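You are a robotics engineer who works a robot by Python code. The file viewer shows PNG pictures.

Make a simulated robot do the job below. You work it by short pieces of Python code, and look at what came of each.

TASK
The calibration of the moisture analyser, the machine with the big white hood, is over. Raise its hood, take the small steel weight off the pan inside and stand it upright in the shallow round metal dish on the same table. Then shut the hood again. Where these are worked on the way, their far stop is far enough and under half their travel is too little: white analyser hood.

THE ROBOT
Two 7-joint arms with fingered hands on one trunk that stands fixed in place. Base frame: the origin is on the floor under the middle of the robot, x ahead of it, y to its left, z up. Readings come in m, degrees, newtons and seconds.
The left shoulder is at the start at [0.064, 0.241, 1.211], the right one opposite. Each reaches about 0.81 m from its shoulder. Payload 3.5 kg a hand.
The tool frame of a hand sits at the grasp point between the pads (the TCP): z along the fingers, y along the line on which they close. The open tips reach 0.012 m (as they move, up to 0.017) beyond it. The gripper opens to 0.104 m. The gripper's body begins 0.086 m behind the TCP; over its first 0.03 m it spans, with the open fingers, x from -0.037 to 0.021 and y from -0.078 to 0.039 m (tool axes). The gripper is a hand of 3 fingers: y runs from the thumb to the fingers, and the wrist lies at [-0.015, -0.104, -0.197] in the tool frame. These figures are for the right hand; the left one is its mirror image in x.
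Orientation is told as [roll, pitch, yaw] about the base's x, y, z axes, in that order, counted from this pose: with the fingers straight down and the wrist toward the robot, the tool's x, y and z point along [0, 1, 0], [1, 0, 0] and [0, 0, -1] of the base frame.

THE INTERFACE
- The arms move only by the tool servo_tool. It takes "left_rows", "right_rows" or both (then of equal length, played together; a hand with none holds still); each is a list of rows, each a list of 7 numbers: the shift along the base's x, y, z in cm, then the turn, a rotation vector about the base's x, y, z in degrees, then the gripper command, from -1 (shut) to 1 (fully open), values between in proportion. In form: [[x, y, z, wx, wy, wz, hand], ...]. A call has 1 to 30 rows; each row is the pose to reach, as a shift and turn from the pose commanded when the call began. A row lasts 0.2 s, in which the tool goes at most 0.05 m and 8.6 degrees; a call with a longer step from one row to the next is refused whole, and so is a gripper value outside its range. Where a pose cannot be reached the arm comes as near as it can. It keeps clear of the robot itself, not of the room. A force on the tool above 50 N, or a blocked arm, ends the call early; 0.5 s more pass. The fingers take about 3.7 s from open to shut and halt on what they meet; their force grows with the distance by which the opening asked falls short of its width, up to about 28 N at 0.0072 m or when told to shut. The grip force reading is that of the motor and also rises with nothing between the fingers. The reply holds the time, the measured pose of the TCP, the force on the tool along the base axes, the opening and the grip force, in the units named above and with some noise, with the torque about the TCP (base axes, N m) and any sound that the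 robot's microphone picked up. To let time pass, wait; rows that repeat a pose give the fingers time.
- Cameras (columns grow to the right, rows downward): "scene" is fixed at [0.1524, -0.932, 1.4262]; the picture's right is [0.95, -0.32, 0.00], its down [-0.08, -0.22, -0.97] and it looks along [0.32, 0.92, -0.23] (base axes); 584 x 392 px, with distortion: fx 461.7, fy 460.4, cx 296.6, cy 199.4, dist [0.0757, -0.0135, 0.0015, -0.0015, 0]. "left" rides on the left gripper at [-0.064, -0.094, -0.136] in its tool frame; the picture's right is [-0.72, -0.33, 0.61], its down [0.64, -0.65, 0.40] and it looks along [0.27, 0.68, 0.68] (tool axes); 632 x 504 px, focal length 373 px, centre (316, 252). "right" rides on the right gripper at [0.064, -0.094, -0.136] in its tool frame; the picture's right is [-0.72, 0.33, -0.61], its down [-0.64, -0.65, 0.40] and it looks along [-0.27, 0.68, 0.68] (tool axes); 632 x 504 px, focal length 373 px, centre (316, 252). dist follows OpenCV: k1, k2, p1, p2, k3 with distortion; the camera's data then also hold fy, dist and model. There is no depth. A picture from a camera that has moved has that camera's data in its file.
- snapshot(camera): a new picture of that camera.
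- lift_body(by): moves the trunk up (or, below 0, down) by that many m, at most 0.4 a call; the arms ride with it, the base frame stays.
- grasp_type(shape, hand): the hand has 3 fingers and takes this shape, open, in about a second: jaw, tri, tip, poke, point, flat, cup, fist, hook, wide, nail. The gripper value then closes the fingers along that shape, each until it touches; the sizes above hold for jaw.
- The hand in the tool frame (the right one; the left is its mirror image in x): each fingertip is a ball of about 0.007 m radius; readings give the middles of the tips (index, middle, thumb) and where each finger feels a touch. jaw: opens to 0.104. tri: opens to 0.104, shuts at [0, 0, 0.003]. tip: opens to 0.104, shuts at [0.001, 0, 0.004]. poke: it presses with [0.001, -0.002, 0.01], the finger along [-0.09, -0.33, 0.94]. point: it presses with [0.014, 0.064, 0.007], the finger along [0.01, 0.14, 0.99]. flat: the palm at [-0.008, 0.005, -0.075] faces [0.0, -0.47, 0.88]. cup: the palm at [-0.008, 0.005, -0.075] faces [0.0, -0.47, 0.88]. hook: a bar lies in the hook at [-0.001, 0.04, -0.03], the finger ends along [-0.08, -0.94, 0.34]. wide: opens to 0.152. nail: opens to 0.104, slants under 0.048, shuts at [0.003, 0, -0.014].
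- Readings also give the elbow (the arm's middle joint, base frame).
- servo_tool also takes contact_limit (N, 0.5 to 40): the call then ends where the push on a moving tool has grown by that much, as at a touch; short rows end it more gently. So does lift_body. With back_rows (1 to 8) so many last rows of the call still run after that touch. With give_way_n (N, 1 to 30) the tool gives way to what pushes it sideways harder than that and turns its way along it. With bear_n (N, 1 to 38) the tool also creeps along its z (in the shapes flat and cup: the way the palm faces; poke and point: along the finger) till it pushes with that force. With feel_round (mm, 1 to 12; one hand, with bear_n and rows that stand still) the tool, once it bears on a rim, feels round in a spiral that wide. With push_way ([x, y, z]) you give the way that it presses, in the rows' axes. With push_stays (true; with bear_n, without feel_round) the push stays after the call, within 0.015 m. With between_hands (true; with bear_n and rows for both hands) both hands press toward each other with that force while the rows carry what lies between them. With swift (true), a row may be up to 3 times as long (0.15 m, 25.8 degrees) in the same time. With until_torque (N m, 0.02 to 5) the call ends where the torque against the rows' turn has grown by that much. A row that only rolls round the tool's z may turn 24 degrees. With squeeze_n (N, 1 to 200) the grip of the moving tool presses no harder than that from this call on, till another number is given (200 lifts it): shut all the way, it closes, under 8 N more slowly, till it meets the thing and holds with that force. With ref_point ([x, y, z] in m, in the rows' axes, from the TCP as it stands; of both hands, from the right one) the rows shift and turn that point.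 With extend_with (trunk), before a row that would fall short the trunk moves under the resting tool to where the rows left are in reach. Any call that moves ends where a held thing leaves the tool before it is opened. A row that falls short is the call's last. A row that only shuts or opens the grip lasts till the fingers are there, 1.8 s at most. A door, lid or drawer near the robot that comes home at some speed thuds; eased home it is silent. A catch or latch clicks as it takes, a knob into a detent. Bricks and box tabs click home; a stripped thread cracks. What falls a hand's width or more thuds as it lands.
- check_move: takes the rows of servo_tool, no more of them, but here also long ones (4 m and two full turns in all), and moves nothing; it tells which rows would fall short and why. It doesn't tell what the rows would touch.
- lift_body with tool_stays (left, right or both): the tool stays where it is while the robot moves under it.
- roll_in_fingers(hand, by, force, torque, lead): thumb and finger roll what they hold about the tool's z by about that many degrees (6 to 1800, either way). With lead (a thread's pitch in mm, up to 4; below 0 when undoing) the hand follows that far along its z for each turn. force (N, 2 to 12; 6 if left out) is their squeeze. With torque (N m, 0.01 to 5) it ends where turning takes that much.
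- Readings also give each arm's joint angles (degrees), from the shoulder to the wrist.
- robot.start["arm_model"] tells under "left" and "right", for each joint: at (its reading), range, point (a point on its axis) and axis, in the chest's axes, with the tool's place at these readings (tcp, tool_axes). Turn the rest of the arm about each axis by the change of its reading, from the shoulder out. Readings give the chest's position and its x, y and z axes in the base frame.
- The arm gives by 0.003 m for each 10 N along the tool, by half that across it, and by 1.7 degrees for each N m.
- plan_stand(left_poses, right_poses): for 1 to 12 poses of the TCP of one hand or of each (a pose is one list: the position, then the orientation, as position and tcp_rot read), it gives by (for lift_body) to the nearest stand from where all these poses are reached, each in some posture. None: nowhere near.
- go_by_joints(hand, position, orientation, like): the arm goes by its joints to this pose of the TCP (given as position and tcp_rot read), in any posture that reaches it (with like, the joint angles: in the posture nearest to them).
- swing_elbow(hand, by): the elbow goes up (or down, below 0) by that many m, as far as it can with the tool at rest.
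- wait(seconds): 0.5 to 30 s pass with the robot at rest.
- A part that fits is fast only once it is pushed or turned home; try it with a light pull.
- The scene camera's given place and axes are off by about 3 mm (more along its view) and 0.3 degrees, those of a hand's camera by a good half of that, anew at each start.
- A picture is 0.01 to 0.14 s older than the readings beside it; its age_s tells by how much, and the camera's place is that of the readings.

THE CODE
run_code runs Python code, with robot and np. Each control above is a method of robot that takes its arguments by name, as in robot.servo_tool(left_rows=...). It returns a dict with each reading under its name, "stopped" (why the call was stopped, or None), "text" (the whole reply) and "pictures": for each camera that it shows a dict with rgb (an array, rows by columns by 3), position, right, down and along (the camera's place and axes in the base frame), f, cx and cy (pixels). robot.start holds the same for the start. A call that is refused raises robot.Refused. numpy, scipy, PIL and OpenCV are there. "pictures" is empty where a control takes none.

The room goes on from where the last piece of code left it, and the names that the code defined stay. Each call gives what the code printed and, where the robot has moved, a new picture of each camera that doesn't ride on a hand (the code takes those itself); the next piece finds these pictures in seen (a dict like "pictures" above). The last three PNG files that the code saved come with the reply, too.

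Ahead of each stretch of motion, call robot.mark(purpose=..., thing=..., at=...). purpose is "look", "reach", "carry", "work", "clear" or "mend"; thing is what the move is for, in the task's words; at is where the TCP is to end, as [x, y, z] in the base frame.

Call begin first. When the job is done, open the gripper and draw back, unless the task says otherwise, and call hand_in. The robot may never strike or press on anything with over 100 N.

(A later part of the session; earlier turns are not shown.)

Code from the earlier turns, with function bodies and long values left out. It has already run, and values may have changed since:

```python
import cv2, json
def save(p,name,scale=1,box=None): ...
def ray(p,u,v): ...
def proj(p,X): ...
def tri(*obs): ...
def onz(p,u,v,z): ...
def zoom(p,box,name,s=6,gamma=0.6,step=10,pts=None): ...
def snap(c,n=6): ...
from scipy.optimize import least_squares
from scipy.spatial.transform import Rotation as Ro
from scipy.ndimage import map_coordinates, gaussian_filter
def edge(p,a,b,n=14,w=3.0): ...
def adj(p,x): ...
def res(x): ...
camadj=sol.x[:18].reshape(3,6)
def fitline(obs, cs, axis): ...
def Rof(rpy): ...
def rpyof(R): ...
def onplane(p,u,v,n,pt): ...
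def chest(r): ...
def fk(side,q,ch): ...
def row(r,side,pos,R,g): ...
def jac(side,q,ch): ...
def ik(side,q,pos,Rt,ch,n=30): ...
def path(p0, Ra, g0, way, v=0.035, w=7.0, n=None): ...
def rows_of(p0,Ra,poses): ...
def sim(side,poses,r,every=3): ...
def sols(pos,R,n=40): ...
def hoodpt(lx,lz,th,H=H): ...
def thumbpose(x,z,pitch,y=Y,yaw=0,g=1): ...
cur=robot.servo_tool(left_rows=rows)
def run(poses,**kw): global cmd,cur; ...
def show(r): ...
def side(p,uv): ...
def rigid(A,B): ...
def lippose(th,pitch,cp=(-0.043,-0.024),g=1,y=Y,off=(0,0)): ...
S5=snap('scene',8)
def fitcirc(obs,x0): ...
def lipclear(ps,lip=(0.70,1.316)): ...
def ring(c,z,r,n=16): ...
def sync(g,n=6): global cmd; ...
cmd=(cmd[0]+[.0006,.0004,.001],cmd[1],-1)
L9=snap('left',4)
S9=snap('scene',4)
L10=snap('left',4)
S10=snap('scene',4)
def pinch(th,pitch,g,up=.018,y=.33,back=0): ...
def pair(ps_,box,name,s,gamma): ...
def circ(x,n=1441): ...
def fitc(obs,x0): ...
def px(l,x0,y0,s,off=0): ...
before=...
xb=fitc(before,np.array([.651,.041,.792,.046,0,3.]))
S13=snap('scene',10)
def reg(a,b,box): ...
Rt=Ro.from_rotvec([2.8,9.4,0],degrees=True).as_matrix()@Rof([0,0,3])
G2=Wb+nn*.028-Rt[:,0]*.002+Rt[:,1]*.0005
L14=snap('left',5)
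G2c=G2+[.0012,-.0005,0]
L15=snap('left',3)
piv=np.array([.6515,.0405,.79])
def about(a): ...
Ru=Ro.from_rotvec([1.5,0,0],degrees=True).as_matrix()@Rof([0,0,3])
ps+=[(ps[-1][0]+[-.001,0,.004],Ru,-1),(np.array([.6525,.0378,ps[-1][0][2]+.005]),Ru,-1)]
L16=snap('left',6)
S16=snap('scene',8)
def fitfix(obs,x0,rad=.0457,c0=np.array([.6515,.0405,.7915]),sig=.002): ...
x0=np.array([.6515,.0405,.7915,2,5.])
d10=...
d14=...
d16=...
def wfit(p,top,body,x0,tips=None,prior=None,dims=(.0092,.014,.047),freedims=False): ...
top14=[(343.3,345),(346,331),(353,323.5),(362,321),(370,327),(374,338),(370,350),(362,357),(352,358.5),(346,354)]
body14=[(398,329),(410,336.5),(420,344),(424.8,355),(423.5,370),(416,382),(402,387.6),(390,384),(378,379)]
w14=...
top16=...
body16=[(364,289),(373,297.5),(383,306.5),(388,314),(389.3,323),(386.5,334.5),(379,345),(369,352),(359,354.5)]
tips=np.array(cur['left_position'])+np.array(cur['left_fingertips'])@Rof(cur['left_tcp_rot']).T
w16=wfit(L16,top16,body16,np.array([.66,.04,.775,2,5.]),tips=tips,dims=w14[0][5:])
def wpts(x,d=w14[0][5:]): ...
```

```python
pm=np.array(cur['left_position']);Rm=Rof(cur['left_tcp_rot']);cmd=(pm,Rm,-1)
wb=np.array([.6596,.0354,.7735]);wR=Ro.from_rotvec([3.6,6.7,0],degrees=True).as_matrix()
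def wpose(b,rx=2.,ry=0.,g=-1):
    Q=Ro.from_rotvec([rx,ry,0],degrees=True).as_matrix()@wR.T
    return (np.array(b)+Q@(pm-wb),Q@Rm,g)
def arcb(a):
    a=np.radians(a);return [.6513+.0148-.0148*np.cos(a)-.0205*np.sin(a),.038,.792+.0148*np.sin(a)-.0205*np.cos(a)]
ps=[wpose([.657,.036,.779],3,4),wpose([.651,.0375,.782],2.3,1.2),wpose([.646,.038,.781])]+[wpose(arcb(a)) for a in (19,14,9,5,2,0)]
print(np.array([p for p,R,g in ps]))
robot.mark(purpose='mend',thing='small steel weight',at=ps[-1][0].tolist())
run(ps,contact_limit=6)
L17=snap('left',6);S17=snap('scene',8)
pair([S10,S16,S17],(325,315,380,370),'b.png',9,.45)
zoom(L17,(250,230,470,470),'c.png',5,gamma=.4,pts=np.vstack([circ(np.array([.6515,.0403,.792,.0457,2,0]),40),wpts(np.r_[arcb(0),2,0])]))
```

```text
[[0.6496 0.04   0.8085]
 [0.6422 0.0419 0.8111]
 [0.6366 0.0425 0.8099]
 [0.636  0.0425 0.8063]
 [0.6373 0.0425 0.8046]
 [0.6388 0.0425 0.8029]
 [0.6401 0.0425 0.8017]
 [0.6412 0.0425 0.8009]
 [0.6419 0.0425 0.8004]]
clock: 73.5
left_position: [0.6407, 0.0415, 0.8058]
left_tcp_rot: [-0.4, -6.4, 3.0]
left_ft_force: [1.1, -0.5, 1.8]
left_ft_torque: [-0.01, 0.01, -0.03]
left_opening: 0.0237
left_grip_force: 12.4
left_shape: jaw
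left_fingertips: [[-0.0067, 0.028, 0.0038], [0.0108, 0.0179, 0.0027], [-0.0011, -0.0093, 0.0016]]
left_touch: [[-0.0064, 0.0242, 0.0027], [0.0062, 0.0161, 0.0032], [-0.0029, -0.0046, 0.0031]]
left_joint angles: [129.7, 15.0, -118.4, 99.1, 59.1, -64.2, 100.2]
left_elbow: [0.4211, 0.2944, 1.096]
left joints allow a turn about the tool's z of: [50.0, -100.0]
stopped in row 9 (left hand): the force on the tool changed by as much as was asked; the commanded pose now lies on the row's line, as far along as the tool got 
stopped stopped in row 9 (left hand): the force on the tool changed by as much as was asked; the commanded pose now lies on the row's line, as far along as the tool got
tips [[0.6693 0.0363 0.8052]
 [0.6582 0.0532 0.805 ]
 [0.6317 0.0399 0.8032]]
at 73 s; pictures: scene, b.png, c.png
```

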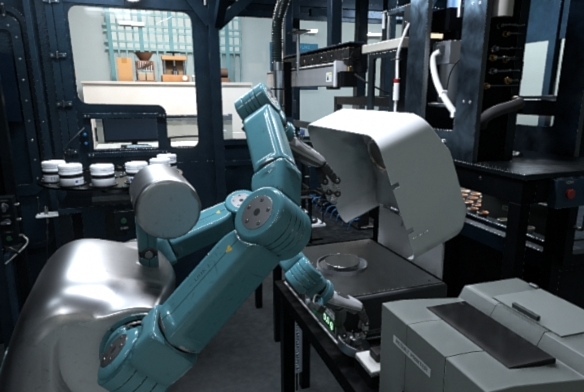

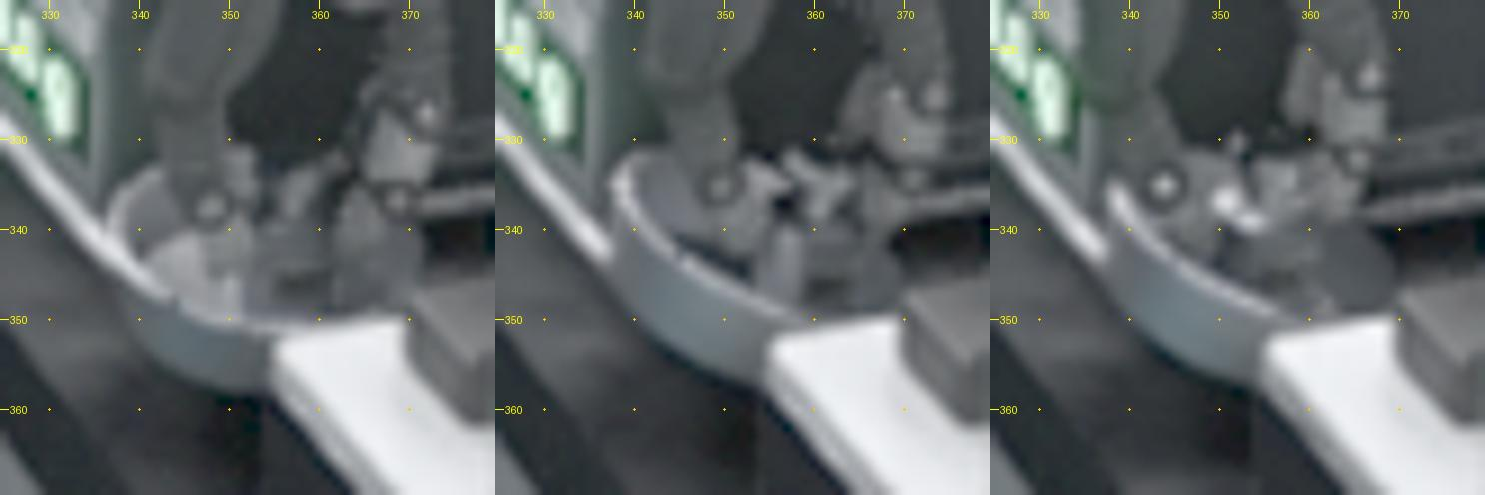

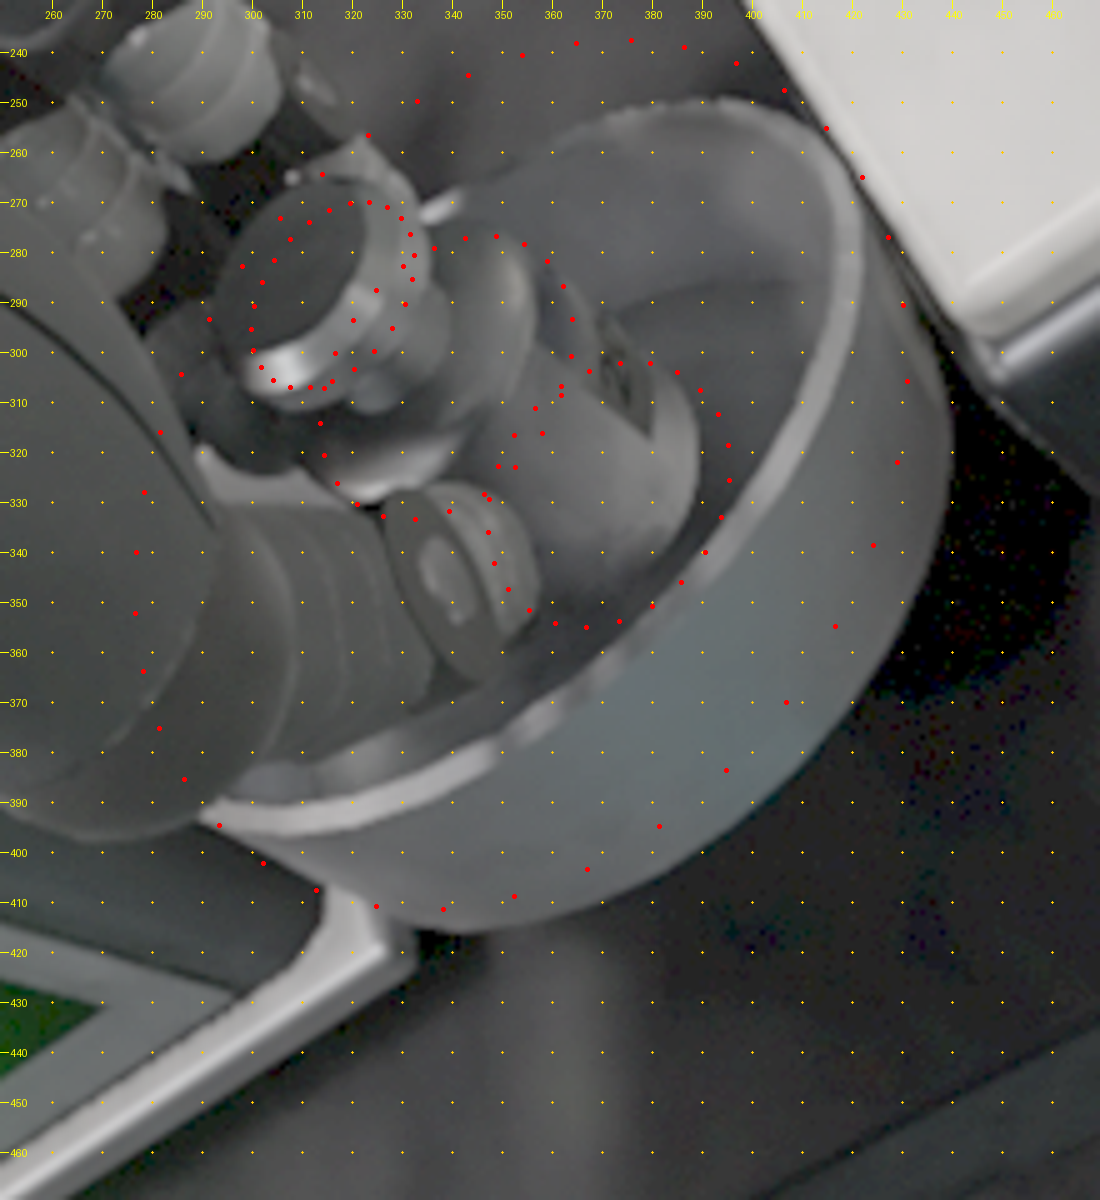

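```python
d17=fitfix([(L17,px([(420,208),(580,122),(720,97),(810,130),(862,230),(850,370),(760,540),(640,670),(480,785),(300,835),(210,822)],250,230,5))],x0);print(d17)
f=circ(np.r_[d17[0][:3],.0447,d17[0][3:]],3)[1];print('front rim',f)
ps=path(*cmd,[wpose([.649,.038,.80]),wpose([.638,.038,.816]),wpose([.612,.039,.816]),wpose([.609,.039,.811])],v=.018)
robot.mark(purpose='mend',thing='shallow round metal dish',at=wpose([.607,.039,.7925])[0].tolist())
run(ps)
assert not cur['stopped']
ps=[wpose([.6085,.039,.807]),wpose([.608,.039,.804]),wpose([.6075,.039,.801]),wpose([.607,.039,.798]),wpose([.607,.039,.795]),wpose([.607,.039,.7925])]
run(ps,contact_limit=5);print(ps[-1][0])
L18=snap('left',6);S18=snap('scene',8)
pair([S9,S17,S18],(320,315,380,370),'b.png',9,.45)
zoom(L18,(230,150,470,400),'c.png',5,gamma=.4,pts=np.vstack([circ(np.array([.6515,.0403,.792,.0457,2,0]),40)]))
```

```text
(array([ 0.6533,  0.0414,  0.7916,  3.8633, 17.5705]), np.float64(0.9008997053795431))
front rim [0.6107 0.041  0.805 ]
clock: 75.5
left_position: [0.5988, 0.0445, 0.8369]
left_tcp_rot: [-0.3, -7.5, 3.0]
left_ft_force: [-0.1, 0.2, -0.6]
left_ft_torque: [-0.01, -0.01, -0.01]
left_opening: 0.0227
left_grip_force: 12.3
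left_shape: jaw
left_fingertips: [[-0.0069, 0.0266, 0.0047], [0.011, 0.0181, 0.0048], [-0.0005, -0.0112, 0.0014]]
left_touch: [[-0.007, 0.0232, 0.0029], [0.0064, 0.0146, 0.0046], [-0.003, -0.006, 0.0031]]
left_joint angles: [135.3, 17.5, -116.2, 110.3, 60.7, -70.1, 105.0]
left_elbow: [0.4109, 0.3083, 1.122]
left joints allow a turn about the tool's z of: [50.0, -130.0] 
stopped None
tips [[0.6261 0.039  0.8357]
 [0.6168 0.0564 0.8344]
 [0.5879 0.0434 0.8341]]
clock: 77.1
left_position: [0.5987, 0.0447, 0.817]
left_tcp_rot: [-0.3, -7.5, 3.0]
left_ft_force: [0.0, 0.4, -2.4]
left_ft_torque: [0.0, 0.03, -0.01]
left_opening: 0.0227
left_grip_force: 12.2
left_shape: jaw
left_fingertips: [[-0.0069, 0.0266, 0.0047], [0.011, 0.0181, 0.0048], [-0.0001, -0.0102, 0.002]]
left_touch: [[-0.0075, 0.0225, 0.003], [0.0055, 0.0149, 0.0042], [-0.0022, -0.0058, 0.0031]]
left_joint angles: [133.0, 17.2, -117.2, 110.7, 57.7, -70.1, 107.0]
left_elbow: [0.4152, 0.306, 1.1097]
left joints allow a turn about the tool's z of: [50.0, -110.0] 
stopped None
tips [[0.626  0.0392 0.8158]
 [0.6167 0.0566 0.8145]
 [0.5889 0.0441 0.8137]]
[0.5976 0.0435 0.8214]
at 77 s; pictures: scene, b.png, c.png
```

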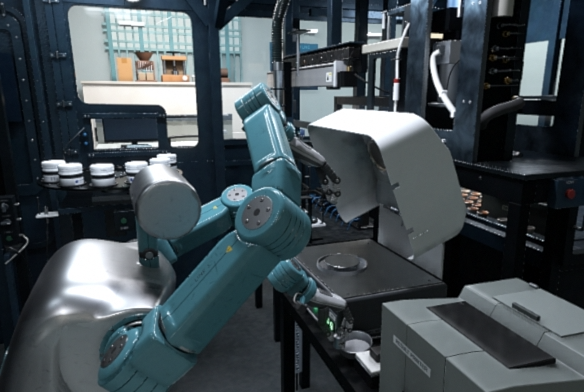

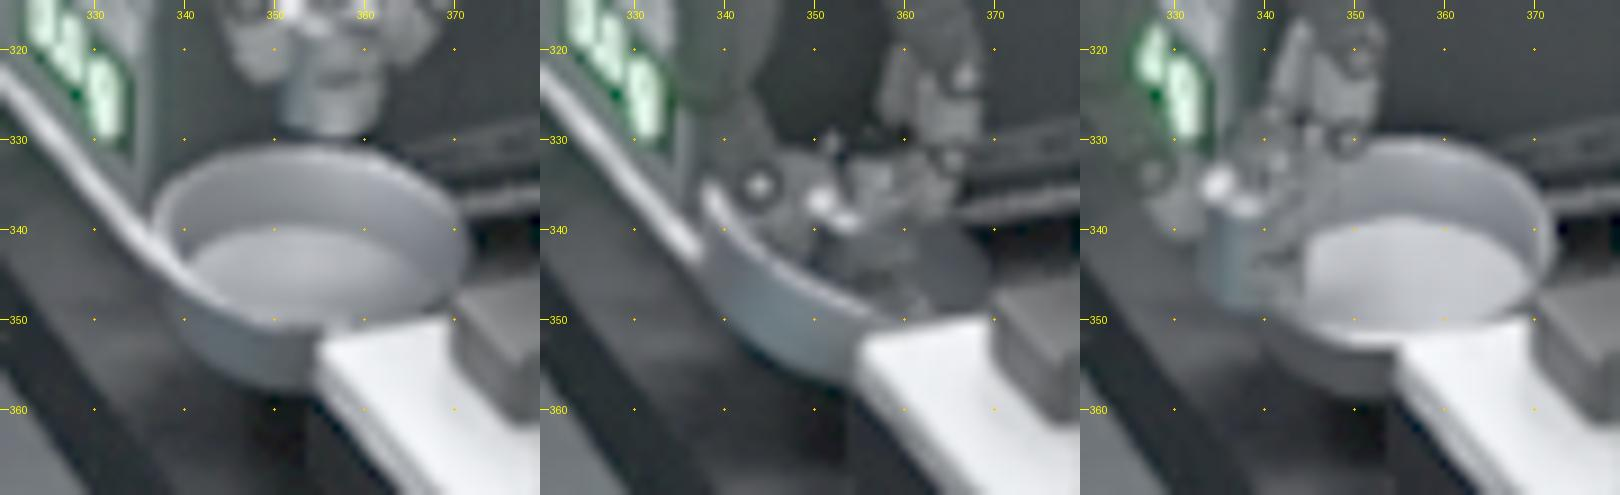

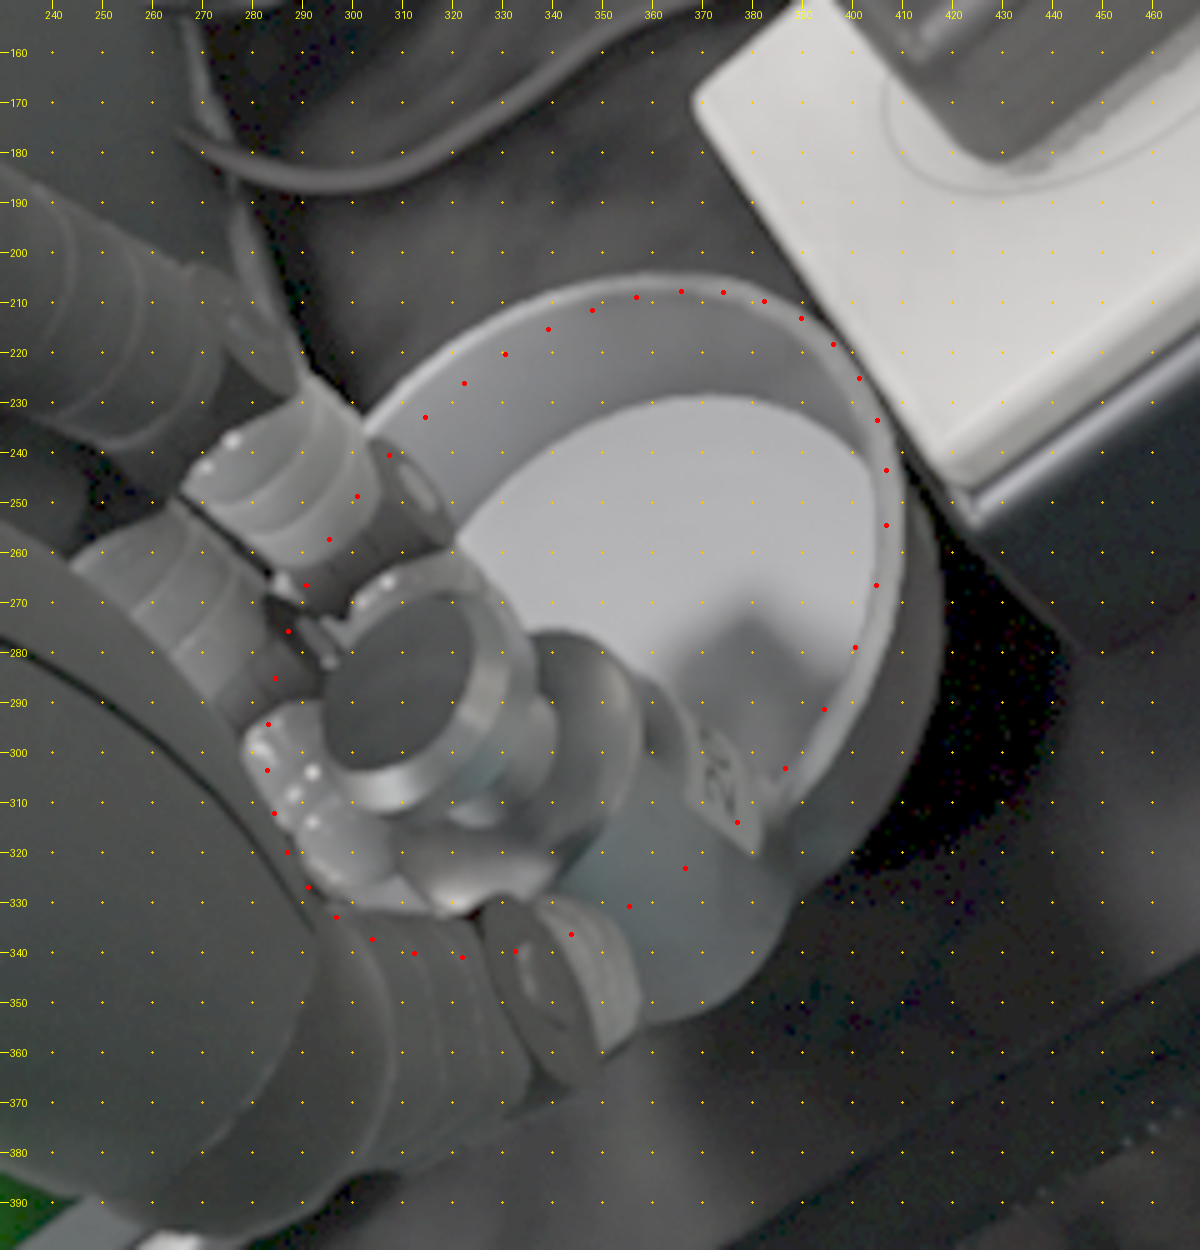

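```python
Sc=adj(S18,camadj[0])
o18=[(L18,px([(368,412),(450,340),(560,287),(670,270),(770,290),(850,360),(897,450),(907,530),(885,660),(840,750),(805,795)],230,150,5))]
s18=[(Sc,px([(1400,134),(1490,152),(1555,230),(1520,305),(1400,350),(1320,335)],320,315,9,1080))]
print(fitfix(o18,x0),fitfix(o18+s18,x0))
fl=px([(470,525),(550,447),(630,407),(710,394),(790,410),(862,462)],230,150,5)
def dishfit(rims,floors,x0):
    def r(x):
        n=Ro.from_rotvec([x[3],x[4],0],degrees=True).apply([0,0,1]);out=[]
        for obs,c in ((rims,circ(np.r_[x[:3],.0457,x[3:5]],361)),(floors,circ(np.r_[x[:3]-n*x[5],x[6],x[3:5]],361))):
            for p,uv in obs:
                q=proj(p,c).astype(np.float32)
                for u,v in uv: out.append(cv2.pointPolygonTest(q.reshape(-1,1,2),(float(u),float(v)),True))
        return np.r_[out,(x[1]-.0405)/.001,(x[2]-.7915)/.001,(x[5]-.02)/.001,(x[6]-.0375)/.001]
    st_=[1e-4]*3+[.2,.2,1e-4,1e-4]
    s=least_squares(r,np.r_[x0,.02,.0375],x_scale=st_,jac=lambda x:np.array([(r(x+d)-r(x-d))/(2*d.sum()) for d in np.diag(st_)]).T);return s.x,np.abs(s.fun).max()
d18=dishfit(o18+s18,[(L18,fl)],x0);print(d18)
top18=px([(320,735),(335,670),(375,615),(430,590),(465,610),(475,655),(455,715),(410,760),(365,773),(332,762)],230,150,5)
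body18=px([(680,700),(740,765),(780,815),(796,870),(780,930),(740,985),(690,1017),(650,1025)],230,150,5)
tips=np.array(cur['left_position'])+np.array(cur['left_fingertips'])@Rof(cur['left_tcp_rot']).T
w18=wfit(L18,top18,body18,np.array([.61,.04,.79,2,0.]),tips=tips,dims=w14[0][5:]);print(w18)
print(wfit(L18,top18,body18,np.array([.61,.04,.79,2,0.]),dims=w14[0][5:]))
zoom(Sc,(325,315,380,365),'a.png',18,gamma=.5,step=5,pts=np.vstack([wpts(w18[0]),circ(np.r_[d18[0][:3],.0457,d18[0][3:5]],50)]))
```

```text
(array([ 0.6524,  0.0398,  0.7923,  4.6886, -8.5949]), np.float64(0.6044529632210294)) (array([ 0.6519,  0.0397,  0.7928,  4.8424, -8.4579]), np.float64(0.675157001364068))
(array([ 0.6524,  0.0397,  0.7919,  3.206 , -8.7432,  0.0208,  0.0381]), np.float64(1.0318258973118473))
(array([ 0.6076,  0.0405,  0.7881,  3.192 , -0.1606]), array([ 0.7,  1.2,  0.5,  0. ,  0.9,  0.9,  0.2,  0.1,  0.5,  0.3, -1.6,  0.3,  1.1, -0. ,  0.1,  0.2,  0.2,  0.3, -1.5,  0.4, -0.2]))
(array([0.6089, 0.0411, 0.7862, 2.5902, 0.6993]), array([ 0.2,  0.6, -0.1, -0.4,  0.6,  0.5, -0.2, -0.3,  0.2, -0.1, -1.7,  0.3,  1.2, -0.1, -0. , -0.1, -0.1, -0.1]))
at 77 s; pictures: a.png
```

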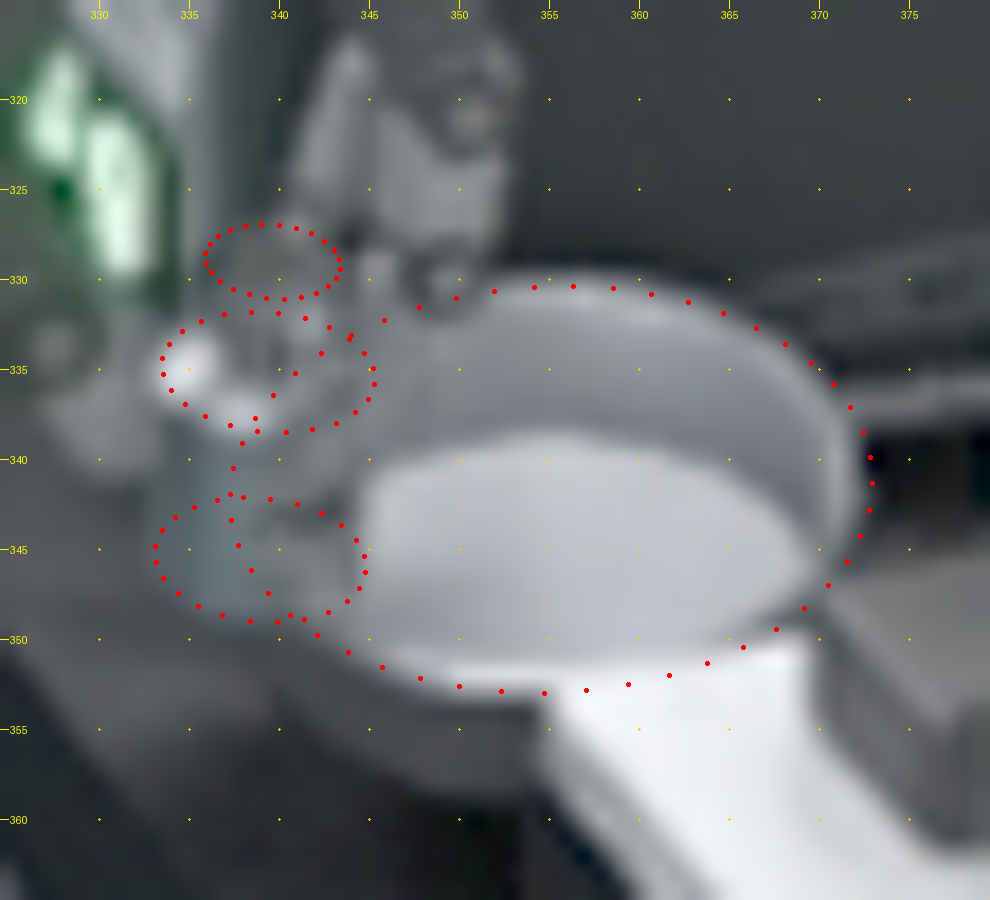

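```python
pm=np.array(cur['left_position']);Rm=Rof(cur['left_tcp_rot']);cmd=(pm,Rm,-1)
wb=np.array([.6080,.0407,.7873]);wR=Ro.from_rotvec([2.9,0.2,0],degrees=True).as_matrix()
ps=path(*cmd,[wpose([.612,.040,.801],3),wpose([.652,.038,.809],3)],v=.02)
robot.mark(purpose='mend',thing='small steel weight',at=ps[-1][0].tolist())
run(ps);print(cmd[0])
L19=snap('left',6);S19=snap('scene',8)
pair([S9,S18,S19],(320,315,380,370),'b.png',9,.45)
zoom(L19,(260,230,500,480),'c.png',5,gamma=.4,pts=np.vstack([circ(np.r_[d18[0][:3],.0457,d18[0][3:5]],40)]))
```

```text
clock: 78.8
left_position: [0.6389, 0.04, 0.8397]
left_tcp_rot: [-0.3, -7.5, 3.0]
left_ft_force: [-0.7, 0.6, -2.4]
left_ft_torque: [-0.01, 0.01, 0.01]
left_opening: 0.0227
left_grip_force: 11.9
left_shape: jaw
left_fingertips: [[-0.0069, 0.0266, 0.0047], [0.011, 0.0181, 0.0048], [-0.0001, -0.0102, 0.002]]
left_touch: [[-0.0069, 0.0231, 0.003], [0.006, 0.015, 0.0048], [-0.0023, -0.0063, 0.0026]]
left_joint angles: [132.9, 15.7, -116.0, 99.7, 62.3, -66.1, 97.5]
left_elbow: [0.4179, 0.297, 1.1171]
left joints allow a turn about the tool's z of: [50.0, -100.0] 
stopped None
tips [[0.6662 0.0345 0.8385]
 [0.6569 0.0519 0.8372]
 [0.6291 0.0394 0.8364]]
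[0.6426 0.0419 0.8387]
at 79 s; pictures: scene, b.png, c.png
```

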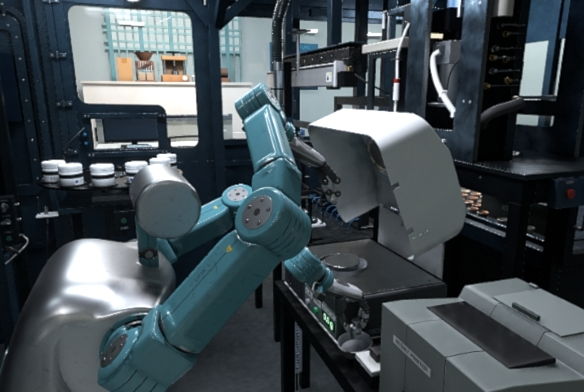

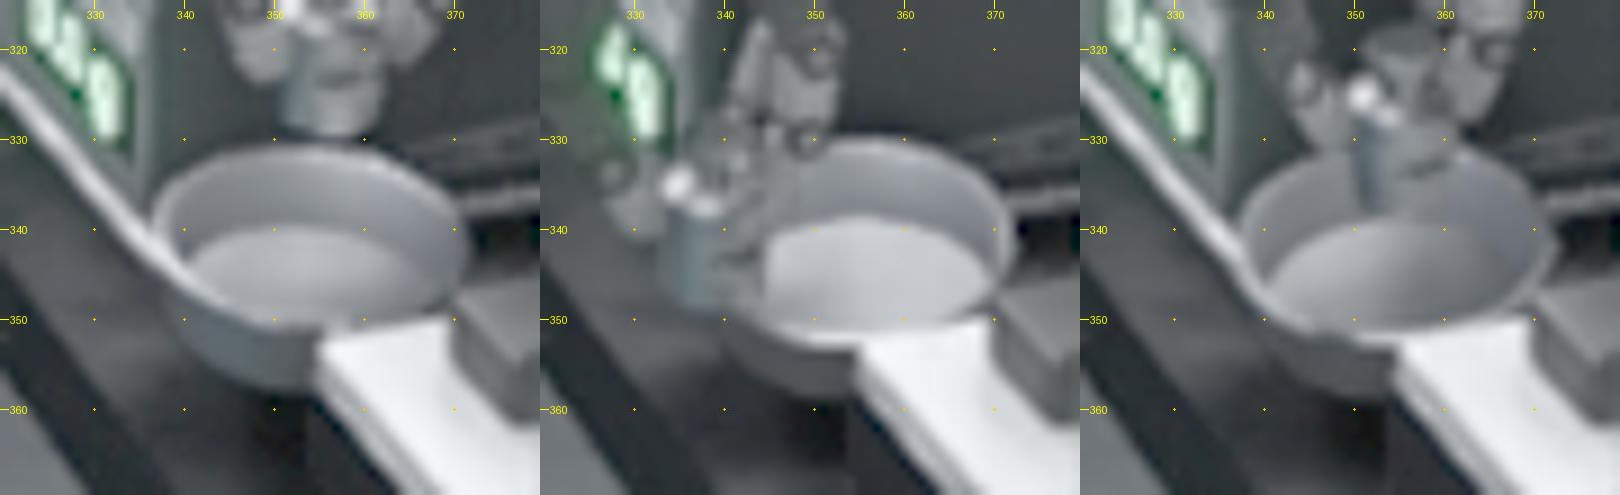

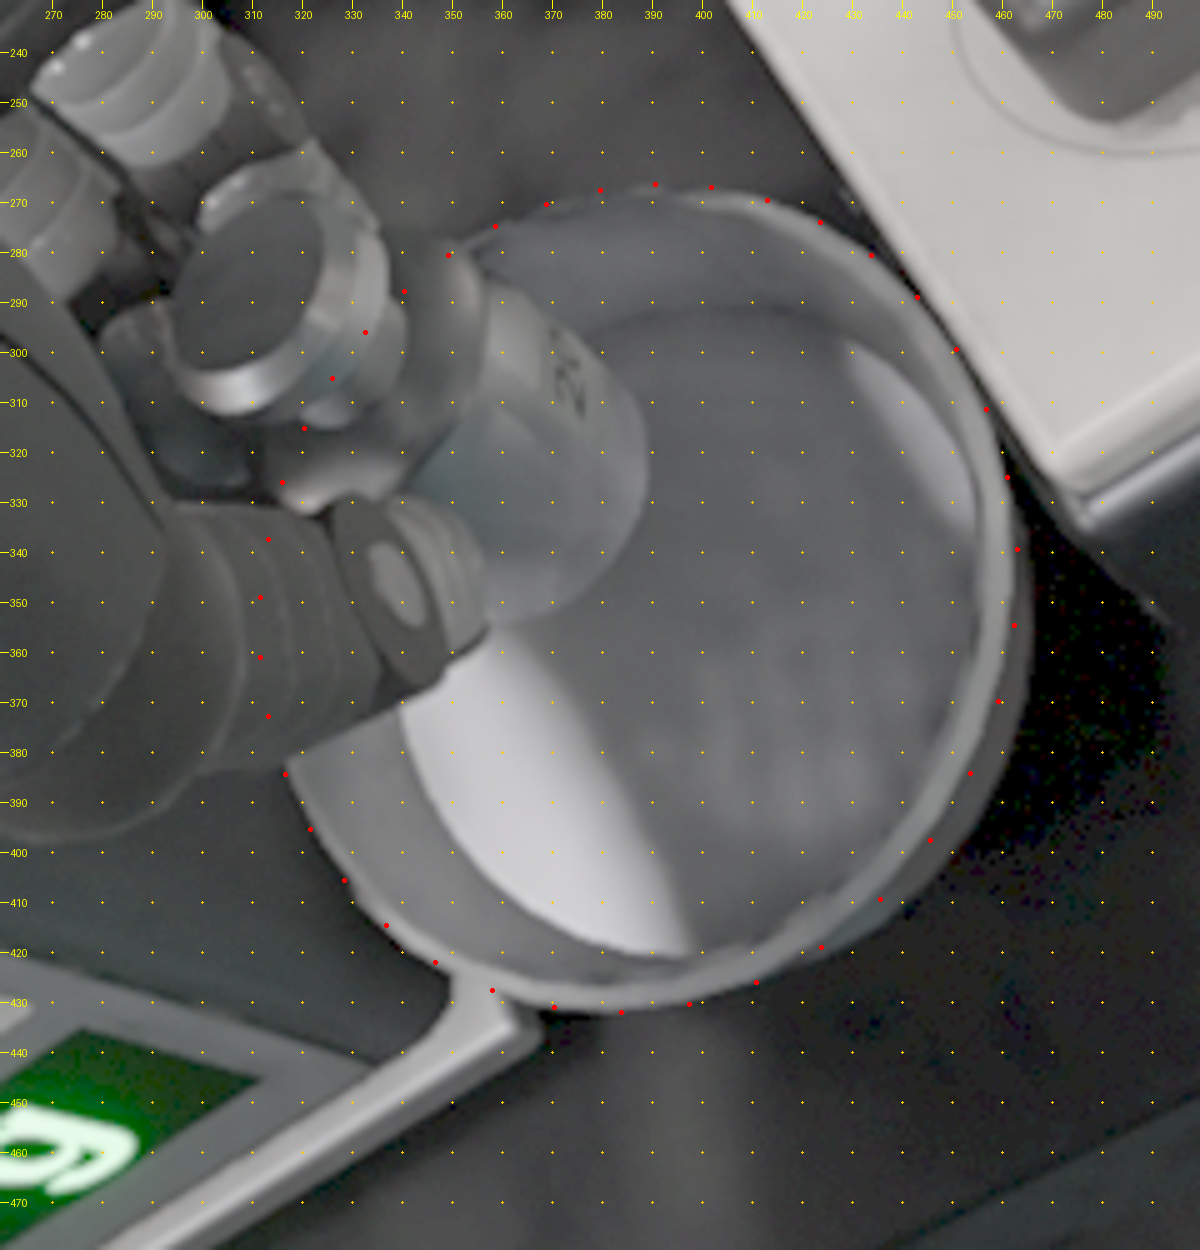

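```python
def wnow():
    p=np.array(cur['left_position']);Q=Rof(cur['left_tcp_rot'])@Rm.T;return p-Q@(pm-wb)
ps=[wpose(b,3) for b in ([.664,.038,.809],[.684,.038,.8085],[.696,.038,.807],[.698,.038,.803],[.698,.038,.800],[.698,.038,.7975],[.698,.038,.7958])]
robot.mark(purpose='mend',thing='shallow round metal dish',at=ps[-1][0].tolist())
run(ps,contact_limit=5);print(cmd[0],wnow())
L20=snap('left',6);S20=snap('scene',8)
pair([S9,S19,S20],(320,315,380,370),'b.png',9,.45)
zoom(L20,(240,260,480,504),'c.png',5,gamma=.4,pts=np.vstack([circ(np.r_[d18[0][:3],.0457,3,-2],40)]))
```

```text
clock: 81.7
left_position: [0.6863, 0.0412, 0.8256]
left_tcp_rot: [-0.3, -7.5, 3.0]
left_ft_force: [0.0, -0.3, -1.9]
left_ft_torque: [0.02, 0.05, -0.03]
left_opening: 0.0224
left_grip_force: 11.8
left_shape: jaw
left_fingertips: [[-0.0069, 0.0266, 0.0047], [0.011, 0.0181, 0.0048], [-0.0001, -0.0102, 0.002]]
left_touch: [[-0.0067, 0.023, 0.0033], [0.0054, 0.0158, 0.0043], [-0.0019, -0.0057, 0.0024]]
left_joint angles: [129.1, 12.9, -116.8, 87.6, 63.1, -61.1, 90.5]
left_elbow: [0.4237, 0.2823, 1.0947]
left joints allow a turn about the tool's z of: [110.0, -80.0] 
stopped None
tips [[0.7136 0.0357 0.8244]
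 [0.7043 0.0531 0.8231]
 [0.6765 0.0406 0.8223]]
[0.6886 0.0419 0.8255] [0.6956 0.0372 0.7959]
at 82 s; pictures: scene, b.png, c.png
```

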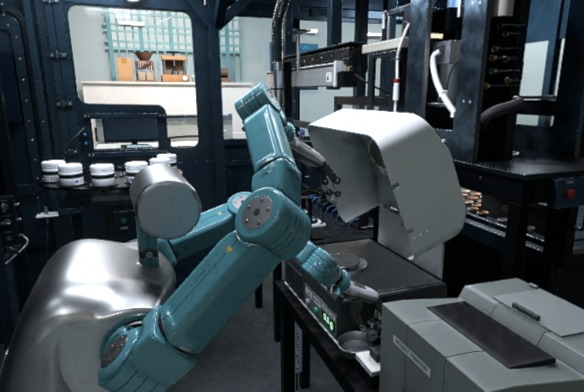

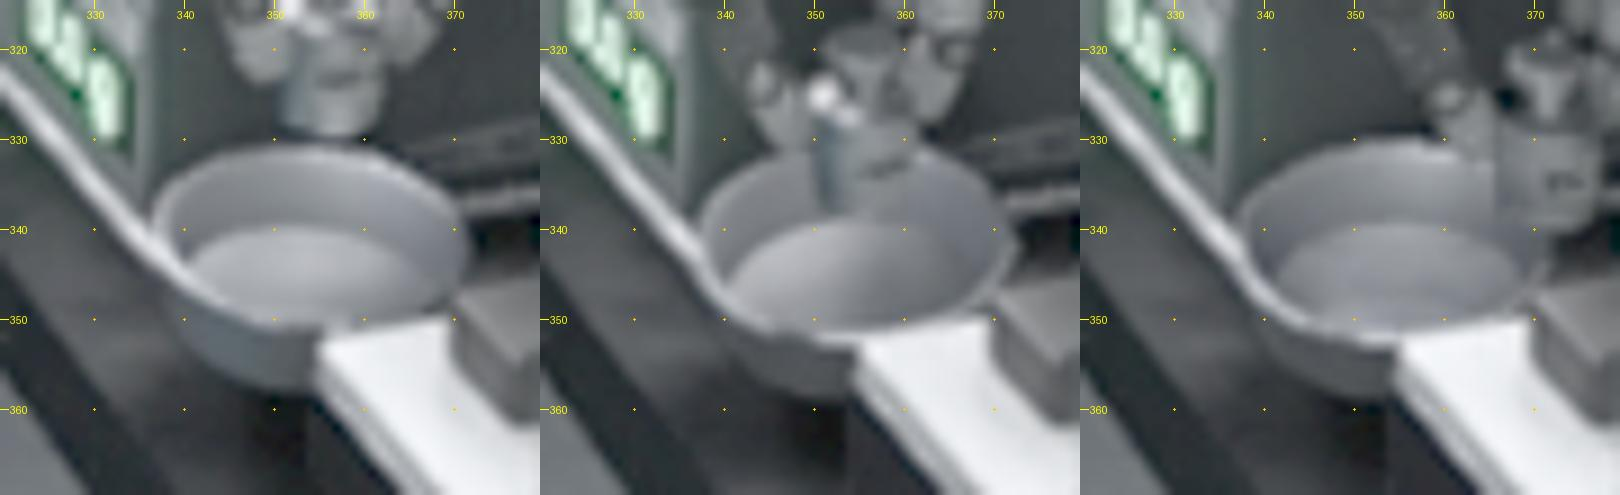

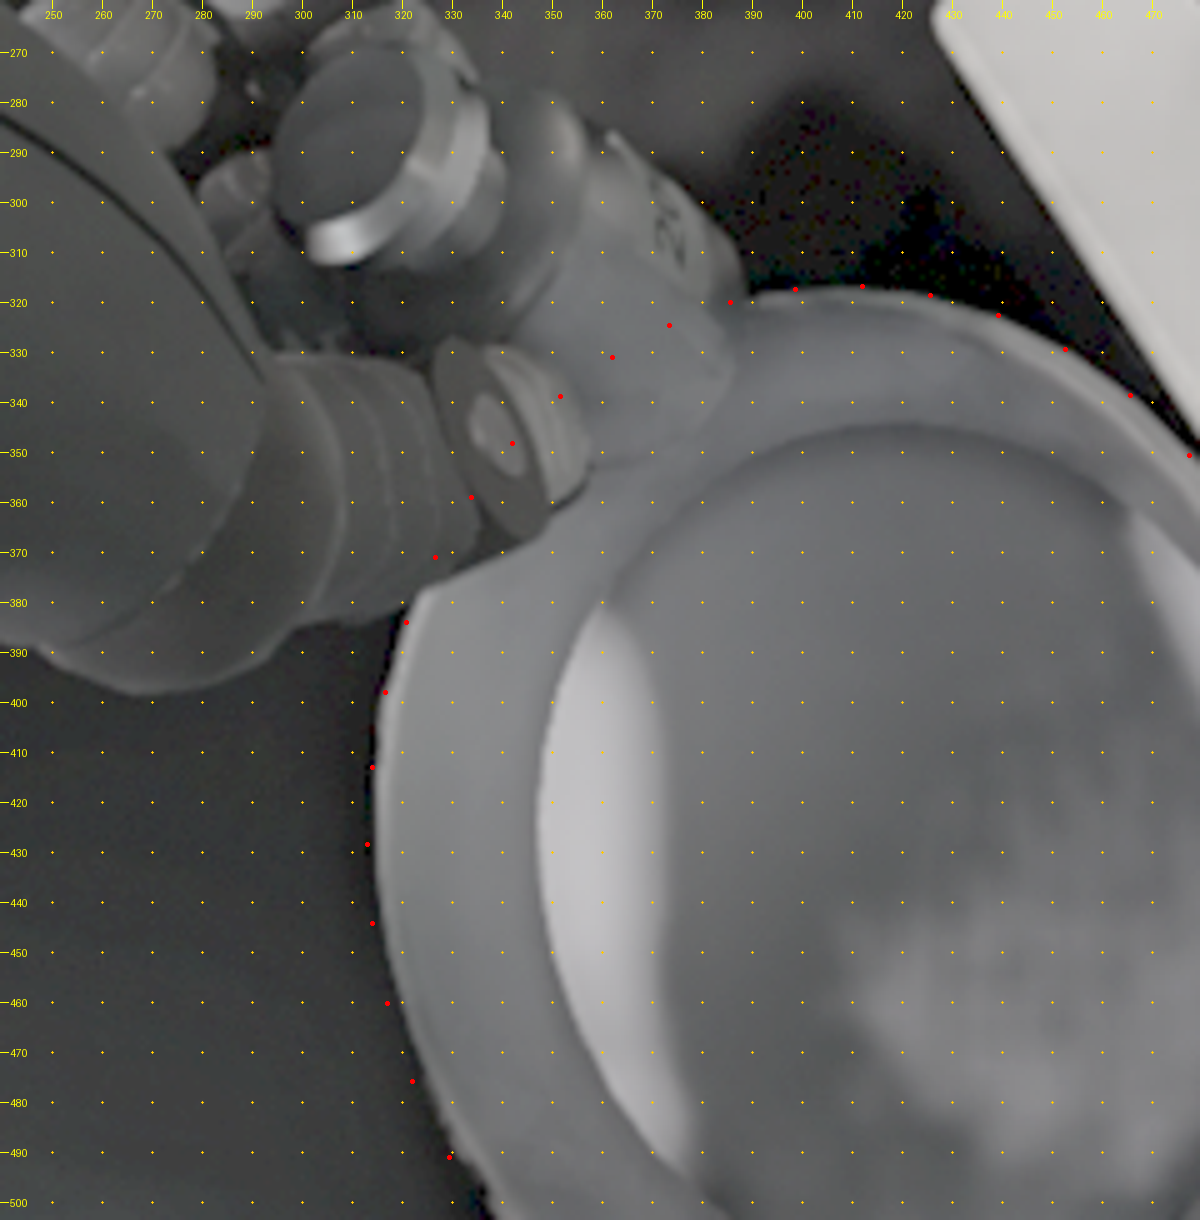

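```python
o20=[(L20,px([(760,292),(860,284),(980,305),(1090,361),(1180,437),(420,592),(385,690),(374,800),(383,930),(420,1070),(480,1195)],240,260,5))]
f20=[(L20,px([(660,535),(760,458),(900,423),(1020,445),(1120,505),(600,607),(555,710),(538,820),(555,950),(610,1080),(680,1170)],240,260,5))]
d20=dishfit(o20,f20,x0);print(d20)
o19=[(L19,px([(470,245),(560,203),(680,187),(800,213),(910,290),(990,420),(1016,560),(995,720),(920,860),(800,965),(620,1014),(500,997),(370,915),(288,768)],260,230,5))]
f19=[(L19,px([(600,332),(720,306),(840,340),(400,712),(430,810),(500,895),(590,945),(680,958)],260,230,5))]
print(dishfit(o19,f19,x0))
o9=[(L9,before[2][1])];f9=[(L9,px([(300,208),(390,186),(480,198),(175,510),(215,600),(290,662),(380,686)],310,270,4))]
print(dishfit(o9,f9,x0))
o10=[(L10,px([(385,127),(540,88),(700,112),(820,225),(885,400),(893,530),(855,750),(740,960),(580,1055),(420,1080),(250,1035),(125,900)],250,240,5))]
f10=[(L10,px([(480,255),(600,230),(720,260),(810,335),(285,835),(350,925),(430,977),(530,998)],250,240,5))]
print(dishfit(o10,f10,x0))
n20=Ro.from_rotvec([*d20[0][3:5],0],degrees=True).apply([0,0,1])
zoom(L20,(290,270,560,504),'c.png',4,gamma=.4,pts=np.vstack([circ(np.r_[d20[0][:3],.0457,d20[0][3:5]],40),circ(np.r_[d20[0][:3]-n20*d20[0][5],d20[0][6],d20[0][3:5]],40)]))
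```

```text
(array([ 0.6529,  0.0395,  0.791 ,  3.1312, -2.9686,  0.0197,  0.0377]), np.float64(0.996423078552726))
(array([ 0.6521,  0.0398,  0.7918,  3.8005, -7.9705,  0.0199,  0.0384]), np.float64(1.4052119693626295))
(array([ 0.6513,  0.04  ,  0.7923,  3.4336, -0.1161,  0.0198,  0.0386]), np.float64(1.354270243894177))
(array([0.65  , 0.0388, 0.7923, 2.1354, 0.0353, 0.0193, 0.0377]), np.float64(2.9824321907023346))
at 82 s; pictures: c.png
```

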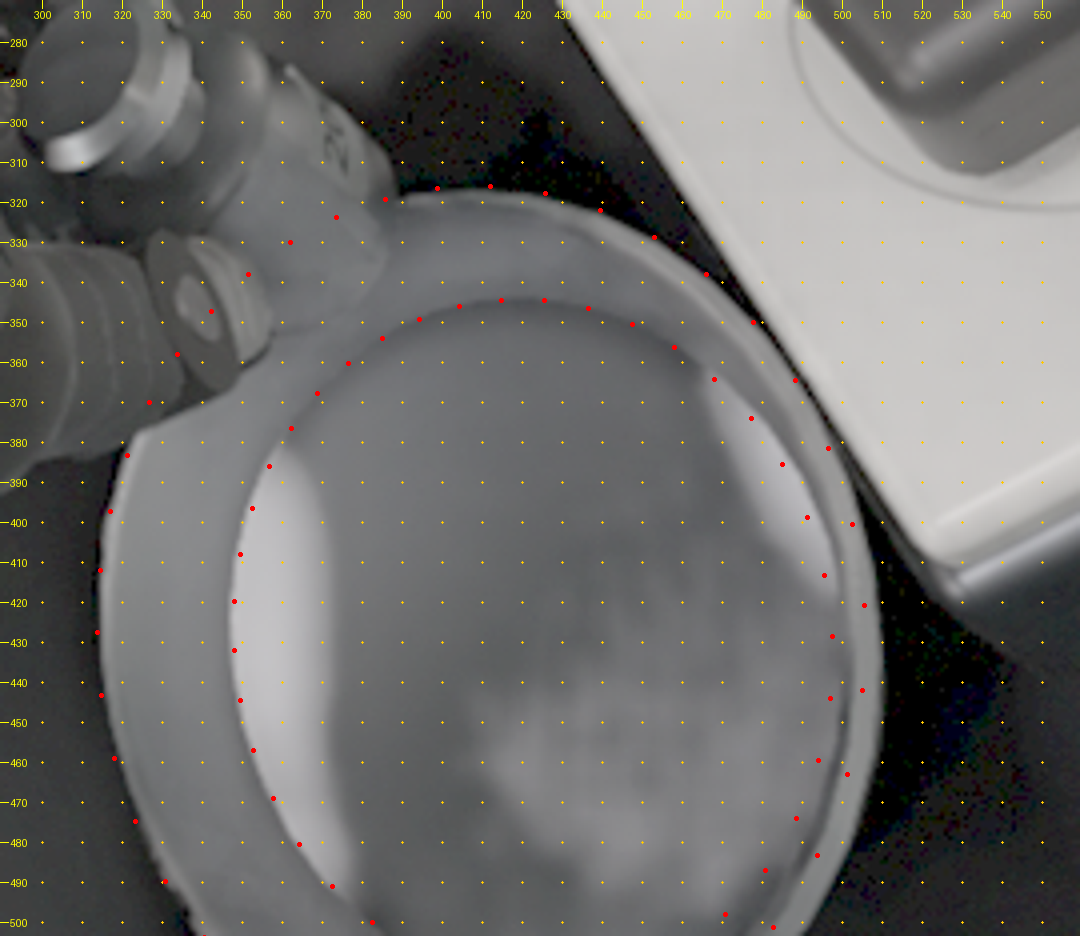

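```python
o20b=o20+[(L20,px([(835,460),(868,560),(884,680),(875,800),(845,915)],290,270,4))]
d20=dishfit(o20b,f20,x0);print(d20)
def autorim(p,x,skip=lambda u,v:False,w=2.):
    g=p['f32'].mean(2);q=proj(p,circ(np.r_[x[:3],.0457,x[3:5]],49))[:-1];out=[]
    c=q.mean(0)
    for i,a in enumerate(q):
        if skip(*a):continue
        t=q[(i+1)%48]-q[i-1];t/=np.linalg.norm(t);n=np.array([-t[1],t[0]]);n*=np.sign(n@(a-c))
        ks=np.arange(-w,w+.01,.1);v=map_coordinates(g,[a[1]+ks*n[1],a[0]+ks*n[0]],order=3)
        out.append(a+ks[np.gradient(v).argmin()]*n)
    return out
for nm,p,x in (('start',S5,np.r_[.6515,.04,.792,3,-1]),('19',S19,d18[0]),('20',S20,d20[0])):
    p=adj(p,camadj[0]);uv=autorim(p,x,lambda u,v:u>354 or u<338 or (nm=='19' and u>345 and v<340))
    print(nm,len(uv),fitfix([(p,uv)],x0,c0=np.array([.652,.04,.792]),sig=.0005))
```

```text
(array([ 0.6496,  0.039 ,  0.7925,  1.6828, -6.9468,  0.0194,  0.0375]), np.float64(2.6830881871524532))
start 18 (array([0.6519, 0.0401, 0.792 , 4.4867, 0.341 ]), np.float64(0.5154030020587673))
19 15 (array([ 0.6518,  0.0401,  0.7921,  4.1841, -8.2209]), np.float64(0.7309824099328248))
20 17 (array([ 0.6519,  0.0401,  0.792 ,  4.5126, -6.8912]), np.float64(0.6138570840745516))
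at 82 s; pictures: none, as the robot has not moved
```

```python
def scenetilt(p,x,skip):
    p=adj(p,camadj[0])
    for i in range(2):
        uv=autorim(p,x,skip);x,e=fitfix([(p,uv)],np.array(x[:5]),c0=np.array([.652,.04,.792]),sig=.0005)
    return x,e
ps=[wpose([.698,.038,z],3) for z in (.7943,.7928,.7918,.7913)]
robot.mark(purpose='mend',thing='shallow round metal dish',at=ps[-1][0].tolist())
run(ps,contact_limit=5);print(cmd[0],wnow())
L21=snap('left',6);S21=snap('scene',8)
print(scenetilt(S21,np.r_[.652,.04,.792,4,-2],lambda u,v:u>354 or u<338))
pair([S9,S20,S21],(320,315,380,370),'b.png',9,.45)
zoom(L21,(290,270,560,504),'c.png',4,gamma=.4,pts=np.vstack([circ(np.r_[d20[0][:3],.0457,d20[0][3],-1],40)]))
```

```text
clock: 82.8
left_position: [0.6864, 0.0416, 0.8225]
left_tcp_rot: [-0.3, -7.5, 3.0]
left_ft_force: [0.6, 0.3, -1.7]
left_ft_torque: [0.01, 0.02, 0.02]
left_opening: 0.0224
left_grip_force: 12.8
left_shape: jaw
left_fingertips: [[-0.0069, 0.0266, 0.0047], [0.011, 0.0181, 0.0048], [-0.0001, -0.0102, 0.002]]
left_touch: [[-0.0068, 0.0228, 0.0034], [0.0063, 0.015, 0.0036], [-0.0022, -0.0057, 0.0029]]
left_joint angles: [128.6, 12.8, -117.0, 87.4, 62.7, -60.9, 90.8]
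left_elbow: [0.4241, 0.2832, 1.0933]
left joints allow a turn about the tool's z of: [110.0, -80.0] 
stopped None
tips [[0.7137 0.0361 0.8213]
 [0.7044 0.0535 0.82  ]
 [0.6766 0.041  0.8192]]
[0.6886 0.0419 0.821 ] [0.6957 0.0376 0.7928]
(array([ 0.6518,  0.04  ,  0.7919,  4.2164, -2.9552]), np.float64(0.6045565050947042))
at 83 s; pictures: scene, b.png, c.png
```

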